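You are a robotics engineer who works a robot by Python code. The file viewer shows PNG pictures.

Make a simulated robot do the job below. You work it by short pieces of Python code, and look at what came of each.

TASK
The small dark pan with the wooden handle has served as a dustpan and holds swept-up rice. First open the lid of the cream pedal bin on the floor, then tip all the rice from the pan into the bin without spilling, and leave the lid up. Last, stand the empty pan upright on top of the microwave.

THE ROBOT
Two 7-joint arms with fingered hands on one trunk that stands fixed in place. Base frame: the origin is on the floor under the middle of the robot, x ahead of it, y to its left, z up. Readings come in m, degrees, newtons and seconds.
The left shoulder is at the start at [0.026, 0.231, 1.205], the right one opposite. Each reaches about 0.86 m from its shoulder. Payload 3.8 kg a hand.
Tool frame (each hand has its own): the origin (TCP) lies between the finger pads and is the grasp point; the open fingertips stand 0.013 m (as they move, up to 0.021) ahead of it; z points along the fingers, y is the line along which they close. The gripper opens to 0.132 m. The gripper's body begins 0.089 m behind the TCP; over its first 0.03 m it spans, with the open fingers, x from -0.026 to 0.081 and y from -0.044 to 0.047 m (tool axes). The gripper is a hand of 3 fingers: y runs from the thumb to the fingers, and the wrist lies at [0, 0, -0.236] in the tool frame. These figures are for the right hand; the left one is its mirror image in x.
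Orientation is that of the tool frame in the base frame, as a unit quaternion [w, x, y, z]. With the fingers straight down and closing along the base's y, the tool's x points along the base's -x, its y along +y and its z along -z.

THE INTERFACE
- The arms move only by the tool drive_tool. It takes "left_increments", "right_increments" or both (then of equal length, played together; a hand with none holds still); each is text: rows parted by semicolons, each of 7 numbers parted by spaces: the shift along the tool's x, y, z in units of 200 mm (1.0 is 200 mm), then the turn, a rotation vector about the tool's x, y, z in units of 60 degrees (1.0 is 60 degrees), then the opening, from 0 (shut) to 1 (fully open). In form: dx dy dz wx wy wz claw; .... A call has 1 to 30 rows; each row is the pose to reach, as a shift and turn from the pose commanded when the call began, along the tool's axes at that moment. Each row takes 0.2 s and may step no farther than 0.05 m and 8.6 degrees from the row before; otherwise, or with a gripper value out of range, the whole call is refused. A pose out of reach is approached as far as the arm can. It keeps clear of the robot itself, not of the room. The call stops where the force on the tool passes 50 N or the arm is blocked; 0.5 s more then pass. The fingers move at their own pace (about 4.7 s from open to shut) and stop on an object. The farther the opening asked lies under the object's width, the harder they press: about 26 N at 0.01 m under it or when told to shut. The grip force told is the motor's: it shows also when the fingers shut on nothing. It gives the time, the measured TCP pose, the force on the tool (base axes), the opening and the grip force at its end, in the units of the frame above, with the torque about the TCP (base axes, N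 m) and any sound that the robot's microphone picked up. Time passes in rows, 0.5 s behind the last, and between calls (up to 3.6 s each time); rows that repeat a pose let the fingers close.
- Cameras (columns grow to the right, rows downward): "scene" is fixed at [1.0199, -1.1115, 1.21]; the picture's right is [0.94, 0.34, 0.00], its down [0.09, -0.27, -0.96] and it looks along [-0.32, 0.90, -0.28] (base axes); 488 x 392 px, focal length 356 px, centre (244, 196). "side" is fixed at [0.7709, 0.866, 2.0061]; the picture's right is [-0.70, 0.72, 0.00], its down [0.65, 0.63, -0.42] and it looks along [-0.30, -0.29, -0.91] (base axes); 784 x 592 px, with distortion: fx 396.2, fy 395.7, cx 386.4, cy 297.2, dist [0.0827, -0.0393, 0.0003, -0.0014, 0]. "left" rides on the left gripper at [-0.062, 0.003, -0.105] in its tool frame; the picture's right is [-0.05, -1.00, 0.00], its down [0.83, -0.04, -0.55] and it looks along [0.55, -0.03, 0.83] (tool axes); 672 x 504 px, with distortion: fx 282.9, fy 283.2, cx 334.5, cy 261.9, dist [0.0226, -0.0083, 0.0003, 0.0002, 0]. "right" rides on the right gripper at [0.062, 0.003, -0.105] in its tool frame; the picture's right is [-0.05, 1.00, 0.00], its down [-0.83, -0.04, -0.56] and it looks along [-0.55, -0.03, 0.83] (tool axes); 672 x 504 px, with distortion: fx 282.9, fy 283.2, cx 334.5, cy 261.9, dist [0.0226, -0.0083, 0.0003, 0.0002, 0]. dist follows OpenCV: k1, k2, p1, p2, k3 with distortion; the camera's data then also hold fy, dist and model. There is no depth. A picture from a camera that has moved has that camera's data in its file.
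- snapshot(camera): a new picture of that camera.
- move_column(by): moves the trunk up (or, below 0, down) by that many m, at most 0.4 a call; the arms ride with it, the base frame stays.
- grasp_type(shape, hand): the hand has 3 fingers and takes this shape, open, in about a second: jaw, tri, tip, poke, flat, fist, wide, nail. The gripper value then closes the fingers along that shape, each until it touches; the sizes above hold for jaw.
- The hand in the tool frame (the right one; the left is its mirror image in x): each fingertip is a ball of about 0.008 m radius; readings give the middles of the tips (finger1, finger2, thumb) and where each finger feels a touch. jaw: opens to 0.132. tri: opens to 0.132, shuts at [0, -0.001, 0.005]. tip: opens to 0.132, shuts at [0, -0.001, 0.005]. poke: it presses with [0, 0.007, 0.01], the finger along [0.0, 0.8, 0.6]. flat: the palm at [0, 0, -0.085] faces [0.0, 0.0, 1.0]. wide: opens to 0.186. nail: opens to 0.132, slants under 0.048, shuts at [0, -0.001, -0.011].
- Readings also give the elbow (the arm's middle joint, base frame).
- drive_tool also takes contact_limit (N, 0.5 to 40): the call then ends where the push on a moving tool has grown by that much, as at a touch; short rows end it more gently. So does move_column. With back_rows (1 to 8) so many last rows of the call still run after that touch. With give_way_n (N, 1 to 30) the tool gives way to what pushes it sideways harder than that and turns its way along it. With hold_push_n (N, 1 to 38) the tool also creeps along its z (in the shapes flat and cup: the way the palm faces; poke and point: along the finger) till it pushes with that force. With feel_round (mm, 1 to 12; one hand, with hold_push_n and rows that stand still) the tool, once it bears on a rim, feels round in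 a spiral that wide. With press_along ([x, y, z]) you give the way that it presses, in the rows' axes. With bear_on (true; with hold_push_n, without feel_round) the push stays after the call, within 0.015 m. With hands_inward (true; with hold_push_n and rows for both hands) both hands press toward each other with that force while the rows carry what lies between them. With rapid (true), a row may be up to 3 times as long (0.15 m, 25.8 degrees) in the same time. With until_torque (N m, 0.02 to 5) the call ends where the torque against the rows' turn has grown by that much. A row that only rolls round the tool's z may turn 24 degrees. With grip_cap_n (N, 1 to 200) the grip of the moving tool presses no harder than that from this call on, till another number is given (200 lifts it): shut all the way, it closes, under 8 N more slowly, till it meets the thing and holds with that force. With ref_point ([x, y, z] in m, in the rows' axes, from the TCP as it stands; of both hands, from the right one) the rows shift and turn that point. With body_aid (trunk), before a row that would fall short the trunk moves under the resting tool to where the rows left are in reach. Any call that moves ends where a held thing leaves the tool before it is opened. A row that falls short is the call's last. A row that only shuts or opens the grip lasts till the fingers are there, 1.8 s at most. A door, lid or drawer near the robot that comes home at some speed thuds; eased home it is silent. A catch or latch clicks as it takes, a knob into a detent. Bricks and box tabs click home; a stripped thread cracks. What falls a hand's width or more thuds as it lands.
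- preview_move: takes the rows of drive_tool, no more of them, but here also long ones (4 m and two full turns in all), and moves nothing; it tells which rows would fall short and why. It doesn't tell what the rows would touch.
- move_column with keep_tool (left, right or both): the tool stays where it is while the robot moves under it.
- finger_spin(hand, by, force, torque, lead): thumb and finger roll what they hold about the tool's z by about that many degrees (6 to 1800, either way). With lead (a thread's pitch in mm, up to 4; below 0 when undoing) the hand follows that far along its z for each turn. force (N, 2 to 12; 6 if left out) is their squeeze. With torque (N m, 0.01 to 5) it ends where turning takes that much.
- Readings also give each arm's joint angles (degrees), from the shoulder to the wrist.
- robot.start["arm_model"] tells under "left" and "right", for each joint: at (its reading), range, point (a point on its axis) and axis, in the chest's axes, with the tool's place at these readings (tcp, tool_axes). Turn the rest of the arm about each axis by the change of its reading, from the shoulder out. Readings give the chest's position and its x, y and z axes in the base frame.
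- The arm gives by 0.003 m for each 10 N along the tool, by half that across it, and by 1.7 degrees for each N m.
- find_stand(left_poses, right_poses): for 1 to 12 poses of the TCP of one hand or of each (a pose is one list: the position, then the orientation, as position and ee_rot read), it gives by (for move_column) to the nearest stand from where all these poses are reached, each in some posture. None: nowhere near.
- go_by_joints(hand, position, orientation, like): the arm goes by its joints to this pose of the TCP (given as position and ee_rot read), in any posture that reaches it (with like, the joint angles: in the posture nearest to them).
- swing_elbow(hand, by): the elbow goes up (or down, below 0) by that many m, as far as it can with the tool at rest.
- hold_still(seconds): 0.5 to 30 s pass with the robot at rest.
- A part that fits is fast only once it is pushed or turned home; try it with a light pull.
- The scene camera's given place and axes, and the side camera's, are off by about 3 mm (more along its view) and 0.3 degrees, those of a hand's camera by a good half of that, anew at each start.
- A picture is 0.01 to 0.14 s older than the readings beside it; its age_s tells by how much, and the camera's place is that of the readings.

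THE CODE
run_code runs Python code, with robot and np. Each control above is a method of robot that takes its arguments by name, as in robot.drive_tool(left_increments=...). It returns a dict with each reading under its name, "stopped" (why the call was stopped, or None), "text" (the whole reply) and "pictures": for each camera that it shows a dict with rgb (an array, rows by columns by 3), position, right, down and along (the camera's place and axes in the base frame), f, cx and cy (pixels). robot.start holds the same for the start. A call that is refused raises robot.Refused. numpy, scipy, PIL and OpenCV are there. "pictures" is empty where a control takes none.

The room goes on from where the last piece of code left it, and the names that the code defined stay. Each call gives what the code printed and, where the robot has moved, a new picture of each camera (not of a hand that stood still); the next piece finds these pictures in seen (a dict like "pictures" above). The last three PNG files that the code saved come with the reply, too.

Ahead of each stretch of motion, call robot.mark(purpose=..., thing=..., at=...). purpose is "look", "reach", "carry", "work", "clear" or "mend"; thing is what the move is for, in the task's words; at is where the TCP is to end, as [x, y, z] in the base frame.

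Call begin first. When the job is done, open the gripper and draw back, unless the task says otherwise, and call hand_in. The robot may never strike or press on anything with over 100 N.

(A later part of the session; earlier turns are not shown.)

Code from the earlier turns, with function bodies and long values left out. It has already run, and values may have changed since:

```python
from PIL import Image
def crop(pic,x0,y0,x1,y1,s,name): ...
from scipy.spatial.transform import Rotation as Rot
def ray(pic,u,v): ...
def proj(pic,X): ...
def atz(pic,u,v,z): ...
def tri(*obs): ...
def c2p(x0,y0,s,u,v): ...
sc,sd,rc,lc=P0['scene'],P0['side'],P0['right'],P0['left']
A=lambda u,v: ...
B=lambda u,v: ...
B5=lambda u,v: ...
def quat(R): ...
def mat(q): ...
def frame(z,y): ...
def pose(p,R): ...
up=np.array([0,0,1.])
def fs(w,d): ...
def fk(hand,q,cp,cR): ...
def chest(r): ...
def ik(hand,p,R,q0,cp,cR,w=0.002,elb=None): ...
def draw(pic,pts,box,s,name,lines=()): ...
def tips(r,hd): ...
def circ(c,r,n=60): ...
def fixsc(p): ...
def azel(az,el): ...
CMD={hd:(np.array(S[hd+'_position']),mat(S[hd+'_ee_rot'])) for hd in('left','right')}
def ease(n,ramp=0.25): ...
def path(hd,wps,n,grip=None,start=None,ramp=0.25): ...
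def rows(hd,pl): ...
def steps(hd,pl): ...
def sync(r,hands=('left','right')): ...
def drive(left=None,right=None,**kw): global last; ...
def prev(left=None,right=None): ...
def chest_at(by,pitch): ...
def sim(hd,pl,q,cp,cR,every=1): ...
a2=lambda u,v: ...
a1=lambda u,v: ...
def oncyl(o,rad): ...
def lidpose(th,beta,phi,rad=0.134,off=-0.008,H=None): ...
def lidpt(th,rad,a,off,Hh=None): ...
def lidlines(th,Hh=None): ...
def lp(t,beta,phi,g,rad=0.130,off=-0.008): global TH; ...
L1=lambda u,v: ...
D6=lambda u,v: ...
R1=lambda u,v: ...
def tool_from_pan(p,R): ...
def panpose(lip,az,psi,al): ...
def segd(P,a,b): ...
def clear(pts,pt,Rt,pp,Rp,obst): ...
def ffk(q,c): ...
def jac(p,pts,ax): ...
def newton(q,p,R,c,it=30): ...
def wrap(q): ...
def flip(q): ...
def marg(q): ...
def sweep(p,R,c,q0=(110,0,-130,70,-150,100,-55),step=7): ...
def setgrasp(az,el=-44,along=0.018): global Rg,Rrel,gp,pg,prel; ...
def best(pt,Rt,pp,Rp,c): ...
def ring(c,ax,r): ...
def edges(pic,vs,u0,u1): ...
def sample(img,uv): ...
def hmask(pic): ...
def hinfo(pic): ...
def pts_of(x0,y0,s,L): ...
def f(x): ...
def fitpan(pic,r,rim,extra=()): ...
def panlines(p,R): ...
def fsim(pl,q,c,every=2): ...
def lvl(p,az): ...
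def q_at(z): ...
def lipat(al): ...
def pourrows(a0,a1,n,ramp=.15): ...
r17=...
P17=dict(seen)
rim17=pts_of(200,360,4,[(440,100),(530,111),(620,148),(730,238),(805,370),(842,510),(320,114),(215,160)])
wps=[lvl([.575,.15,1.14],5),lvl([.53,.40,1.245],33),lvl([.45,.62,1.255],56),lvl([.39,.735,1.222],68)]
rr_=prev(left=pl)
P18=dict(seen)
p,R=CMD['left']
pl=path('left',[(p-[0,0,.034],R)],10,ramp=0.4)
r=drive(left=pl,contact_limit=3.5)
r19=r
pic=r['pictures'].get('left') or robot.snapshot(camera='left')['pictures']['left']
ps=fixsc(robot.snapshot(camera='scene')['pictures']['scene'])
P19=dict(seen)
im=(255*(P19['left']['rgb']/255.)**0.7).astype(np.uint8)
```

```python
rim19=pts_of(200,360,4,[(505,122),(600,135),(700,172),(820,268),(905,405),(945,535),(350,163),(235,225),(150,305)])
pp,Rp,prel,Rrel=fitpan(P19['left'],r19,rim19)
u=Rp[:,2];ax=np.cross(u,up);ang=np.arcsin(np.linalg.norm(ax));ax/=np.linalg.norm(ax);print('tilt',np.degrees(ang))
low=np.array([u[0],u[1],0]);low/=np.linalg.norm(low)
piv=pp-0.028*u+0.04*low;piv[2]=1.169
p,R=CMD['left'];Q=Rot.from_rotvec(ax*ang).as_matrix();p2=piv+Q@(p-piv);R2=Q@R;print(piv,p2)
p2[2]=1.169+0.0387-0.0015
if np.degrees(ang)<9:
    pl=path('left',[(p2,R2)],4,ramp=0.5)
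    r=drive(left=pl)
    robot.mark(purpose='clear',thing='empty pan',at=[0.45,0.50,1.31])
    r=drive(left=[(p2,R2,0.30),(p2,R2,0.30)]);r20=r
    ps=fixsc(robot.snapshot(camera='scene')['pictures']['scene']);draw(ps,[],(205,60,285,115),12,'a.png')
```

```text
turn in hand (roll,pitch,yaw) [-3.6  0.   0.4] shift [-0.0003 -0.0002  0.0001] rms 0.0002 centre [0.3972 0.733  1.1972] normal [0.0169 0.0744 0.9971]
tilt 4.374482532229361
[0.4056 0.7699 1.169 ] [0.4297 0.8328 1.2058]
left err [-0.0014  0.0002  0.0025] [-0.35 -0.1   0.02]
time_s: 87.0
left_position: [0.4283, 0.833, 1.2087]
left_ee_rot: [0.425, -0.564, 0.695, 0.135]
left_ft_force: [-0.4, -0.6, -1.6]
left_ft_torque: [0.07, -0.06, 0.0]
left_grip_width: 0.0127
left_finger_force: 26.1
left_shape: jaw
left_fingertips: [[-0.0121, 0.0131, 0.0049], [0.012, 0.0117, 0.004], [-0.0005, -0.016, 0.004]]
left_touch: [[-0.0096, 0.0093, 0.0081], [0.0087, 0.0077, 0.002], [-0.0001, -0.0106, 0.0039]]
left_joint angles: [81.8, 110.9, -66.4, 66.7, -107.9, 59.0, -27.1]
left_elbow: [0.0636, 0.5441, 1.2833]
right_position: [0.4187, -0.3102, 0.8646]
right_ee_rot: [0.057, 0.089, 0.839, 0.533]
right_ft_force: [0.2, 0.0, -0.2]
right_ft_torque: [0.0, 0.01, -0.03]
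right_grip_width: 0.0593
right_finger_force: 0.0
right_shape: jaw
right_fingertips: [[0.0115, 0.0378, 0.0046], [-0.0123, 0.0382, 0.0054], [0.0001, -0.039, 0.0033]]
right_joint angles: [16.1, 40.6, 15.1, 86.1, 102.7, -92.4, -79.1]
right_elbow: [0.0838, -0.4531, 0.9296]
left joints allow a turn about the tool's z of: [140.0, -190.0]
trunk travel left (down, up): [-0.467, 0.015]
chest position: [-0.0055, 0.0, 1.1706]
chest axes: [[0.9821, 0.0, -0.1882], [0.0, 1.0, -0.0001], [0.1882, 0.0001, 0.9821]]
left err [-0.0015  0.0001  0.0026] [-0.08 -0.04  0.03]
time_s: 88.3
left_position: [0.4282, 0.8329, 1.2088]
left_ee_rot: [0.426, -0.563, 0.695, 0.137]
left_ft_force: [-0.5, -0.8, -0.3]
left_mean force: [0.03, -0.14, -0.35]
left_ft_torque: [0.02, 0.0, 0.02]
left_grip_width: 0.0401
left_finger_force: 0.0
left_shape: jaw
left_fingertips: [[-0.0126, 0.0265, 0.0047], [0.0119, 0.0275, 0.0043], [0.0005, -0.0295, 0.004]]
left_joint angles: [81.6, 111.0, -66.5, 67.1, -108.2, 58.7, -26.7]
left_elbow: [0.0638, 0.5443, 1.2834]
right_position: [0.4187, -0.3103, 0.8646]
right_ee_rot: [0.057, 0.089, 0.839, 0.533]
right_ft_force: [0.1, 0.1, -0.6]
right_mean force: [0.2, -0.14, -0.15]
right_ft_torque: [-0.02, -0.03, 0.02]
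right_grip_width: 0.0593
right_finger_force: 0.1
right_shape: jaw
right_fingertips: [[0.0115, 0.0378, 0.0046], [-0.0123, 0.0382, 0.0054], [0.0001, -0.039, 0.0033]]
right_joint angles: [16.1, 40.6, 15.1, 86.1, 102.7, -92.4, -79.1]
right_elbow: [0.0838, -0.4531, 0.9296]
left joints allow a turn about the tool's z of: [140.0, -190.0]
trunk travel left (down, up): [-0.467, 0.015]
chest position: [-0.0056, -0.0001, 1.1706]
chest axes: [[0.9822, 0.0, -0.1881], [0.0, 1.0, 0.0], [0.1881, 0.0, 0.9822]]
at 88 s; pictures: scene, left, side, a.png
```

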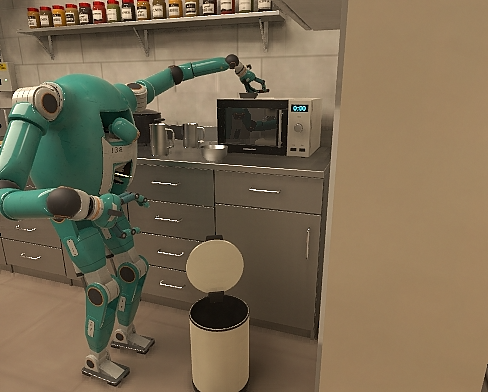

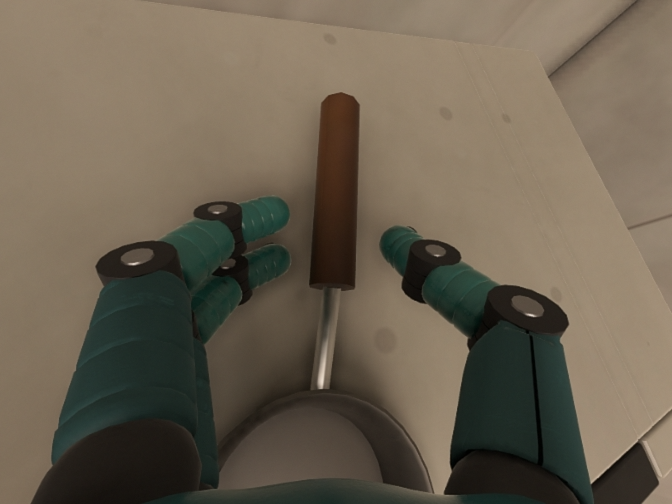

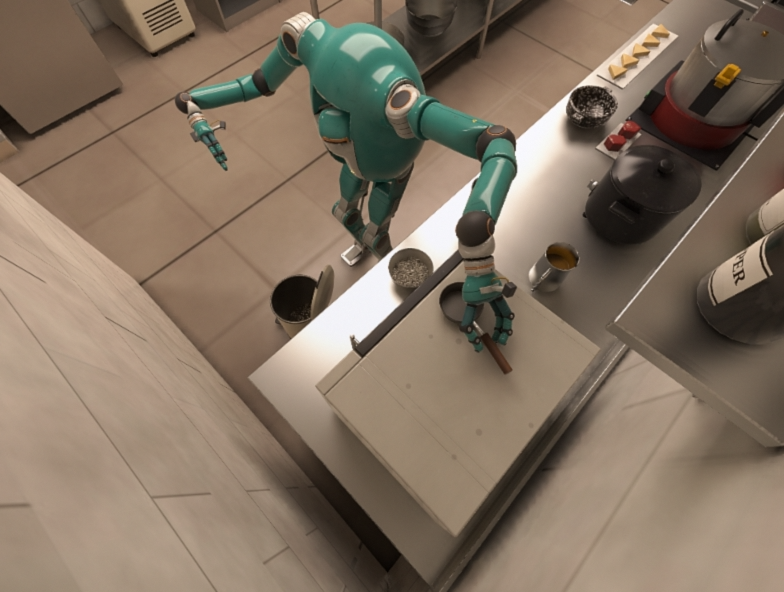

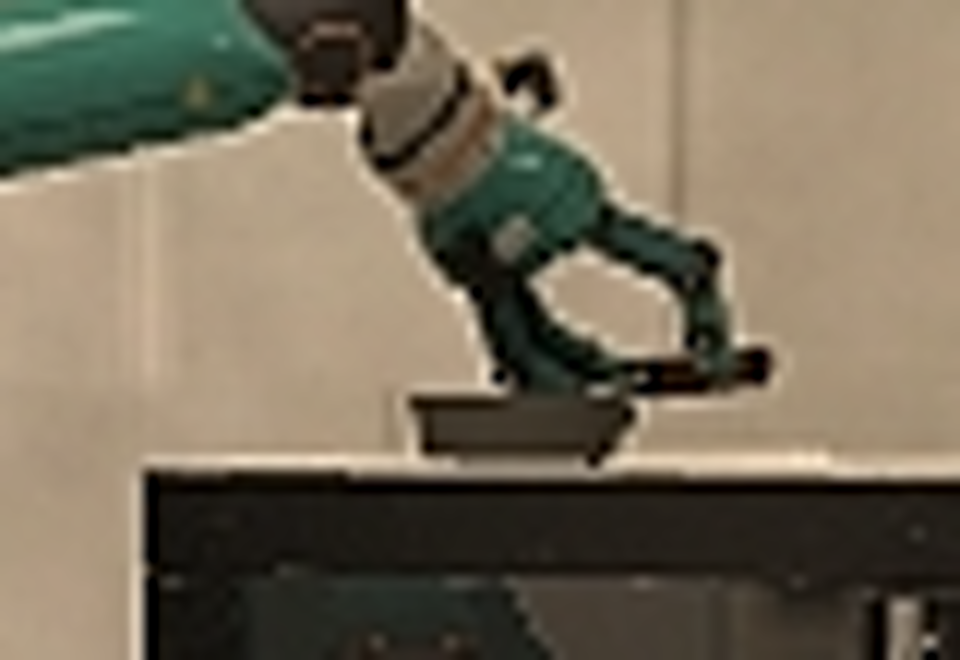

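```python
p,R=CMD['left']
Rend=Rot.from_euler('z',-25,degrees=True).as_matrix()@R
wps=[(p-0.03*R[:,2]-0.025*R[:,0],R),(p-0.10*R[:,2]-0.045*R[:,0],R),(np.array([0.50,0.50,1.31]),Rend)]
pl=path('left',wps,16,ramp=0.4)
pl=[(a,b,0.30 if i<5 else 1.0) for i,(a,b,g) in enumerate(pl)]
rr_=prev(left=pl)
if rr_['text'].startswith('every'):
    robot.mark(purpose='clear',thing='empty pan',at=[0.50,0.50,1.31])
    r=drive(left=pl)
    ps=robot.snapshot(camera='side')['pictures']['side'];crop(ps,220,200,620,440,2.6,'a.png')
    d=np.abs(ps['rgb'].astype(int)-sd['rgb'].astype(int)).sum(2);Image.fromarray(np.clip(d*2,0,255).astype(np.uint8)).save('b.png')
    ps=robot.snapshot(camera='scene')['pictures']['scene'];crop(ps,130,220,320,392,5,'c.png')
```

```text
L (np.float64(0.0441), np.float64(3.44))
every row is in reach
left fingertips at the last pose, as now bent (base frame): [[0.487, 0.527, 1.31], [0.48, 0.514, 1.292], [0.521, 0.482, 1.318]]
left err [-0.0014  0.0004  0.0017] [ 0.08  0.15 -0.04]
time_s: 92.0
left_position: [0.4986, 0.5004, 1.3117]
left_ee_rot: [0.445, -0.398, 0.801, 0.043]
left_ft_force: [0.6, -0.9, 1.0]
left_ft_torque: [-0.01, -0.02, -0.01]
left_grip_width: 0.1318
left_finger_force: 0.0
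left_shape: jaw
left_fingertips: [[-0.0122, 0.0721, 0.0043], [0.0121, 0.0734, 0.0051], [-0.0007, -0.0746, 0.0043]]
left_joint angles: [103.0, 100.3, -53.2, 102.9, -110.3, 91.9, -14.7]
left_elbow: [0.1201, 0.5298, 1.2958]
right_position: [0.4187, -0.3104, 0.8649]
right_ee_rot: [0.058, 0.088, 0.84, 0.533]
right_ft_force: [-0.6, -0.2, -0.3]
right_ft_torque: [0.0, -0.03, 0.0]
right_grip_width: 0.0593
right_finger_force: 0.0
right_shape: jaw
right_fingertips: [[0.0115, 0.0378, 0.0046], [-0.0123, 0.0382, 0.0054], [0.0001, -0.039, 0.0033]]
right_joint angles: [16.1, 40.8, 15.3, 86.4, 102.8, -92.4, -78.9]
right_elbow: [0.0856, -0.4513, 0.931]
left joints allow a turn about the tool's z of: [150.0, -190.0]
trunk travel left (down, up): [-0.467, 0.015]
chest position: [-0.0051, -0.0003, 1.1709]
chest axes: [[0.9812, -0.0001, -0.1931], [0.0001, 1.0, 0.0], [0.1931, 0.0, 0.9812]]
at 92 s; pictures: scene, left, side, a.png, b.png, c.png
```

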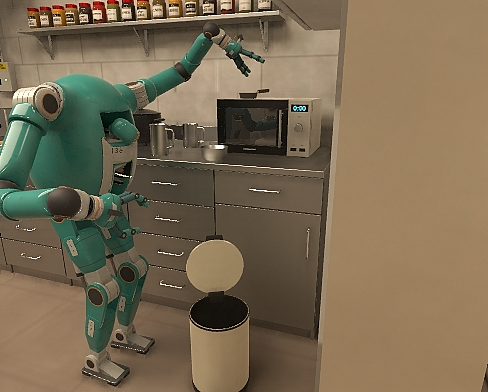

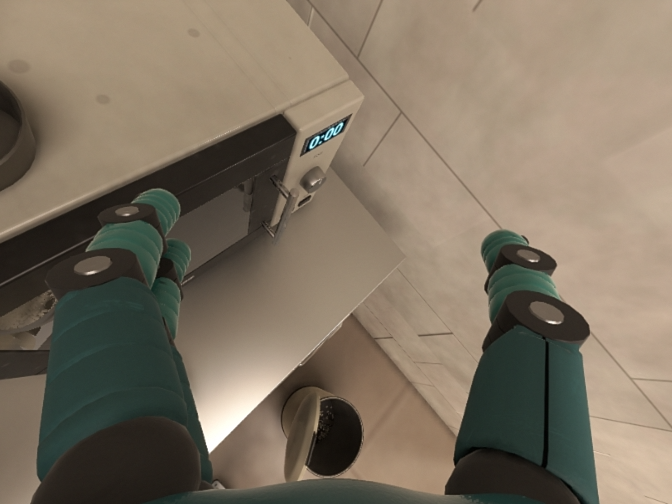

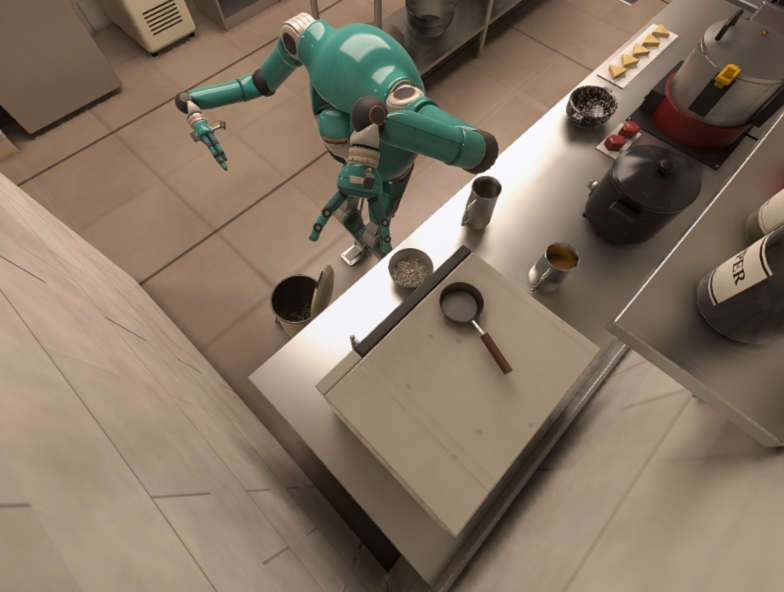

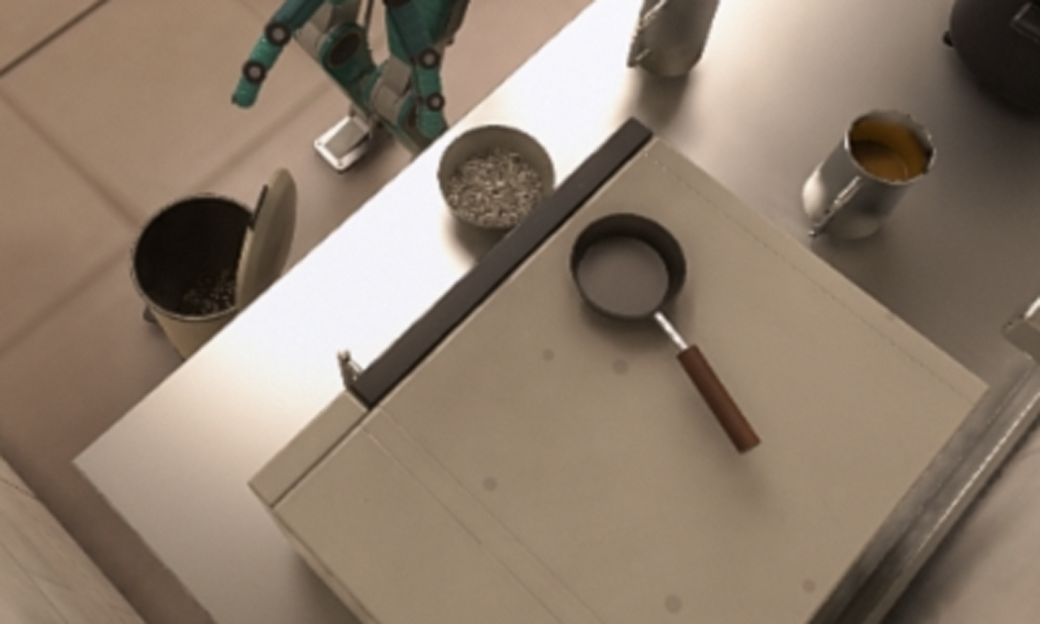

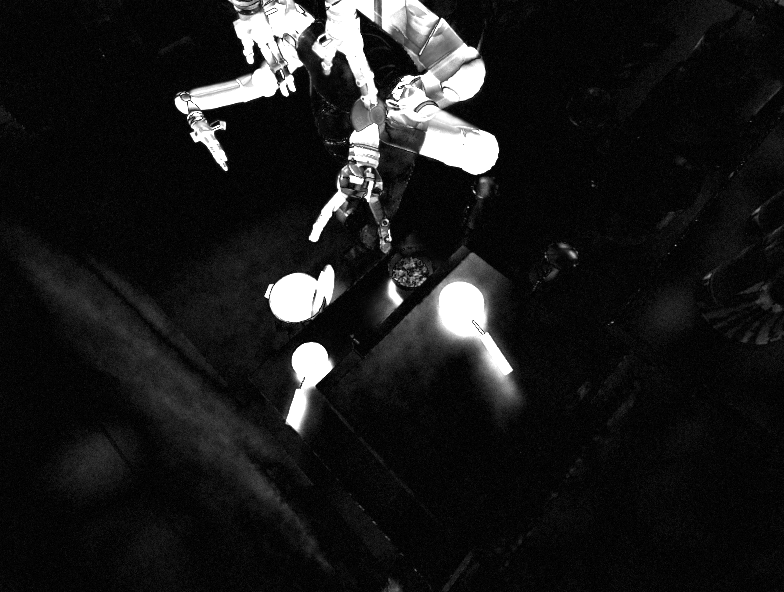

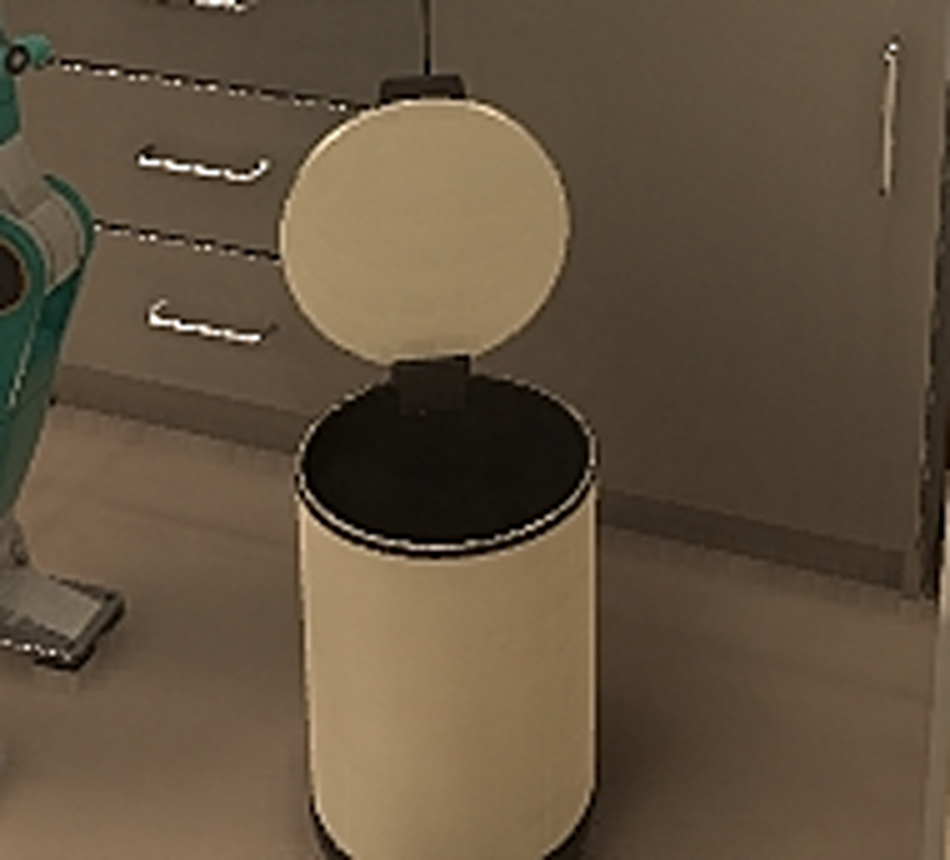

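Request:
hand_in()

```text
Handed in.
```

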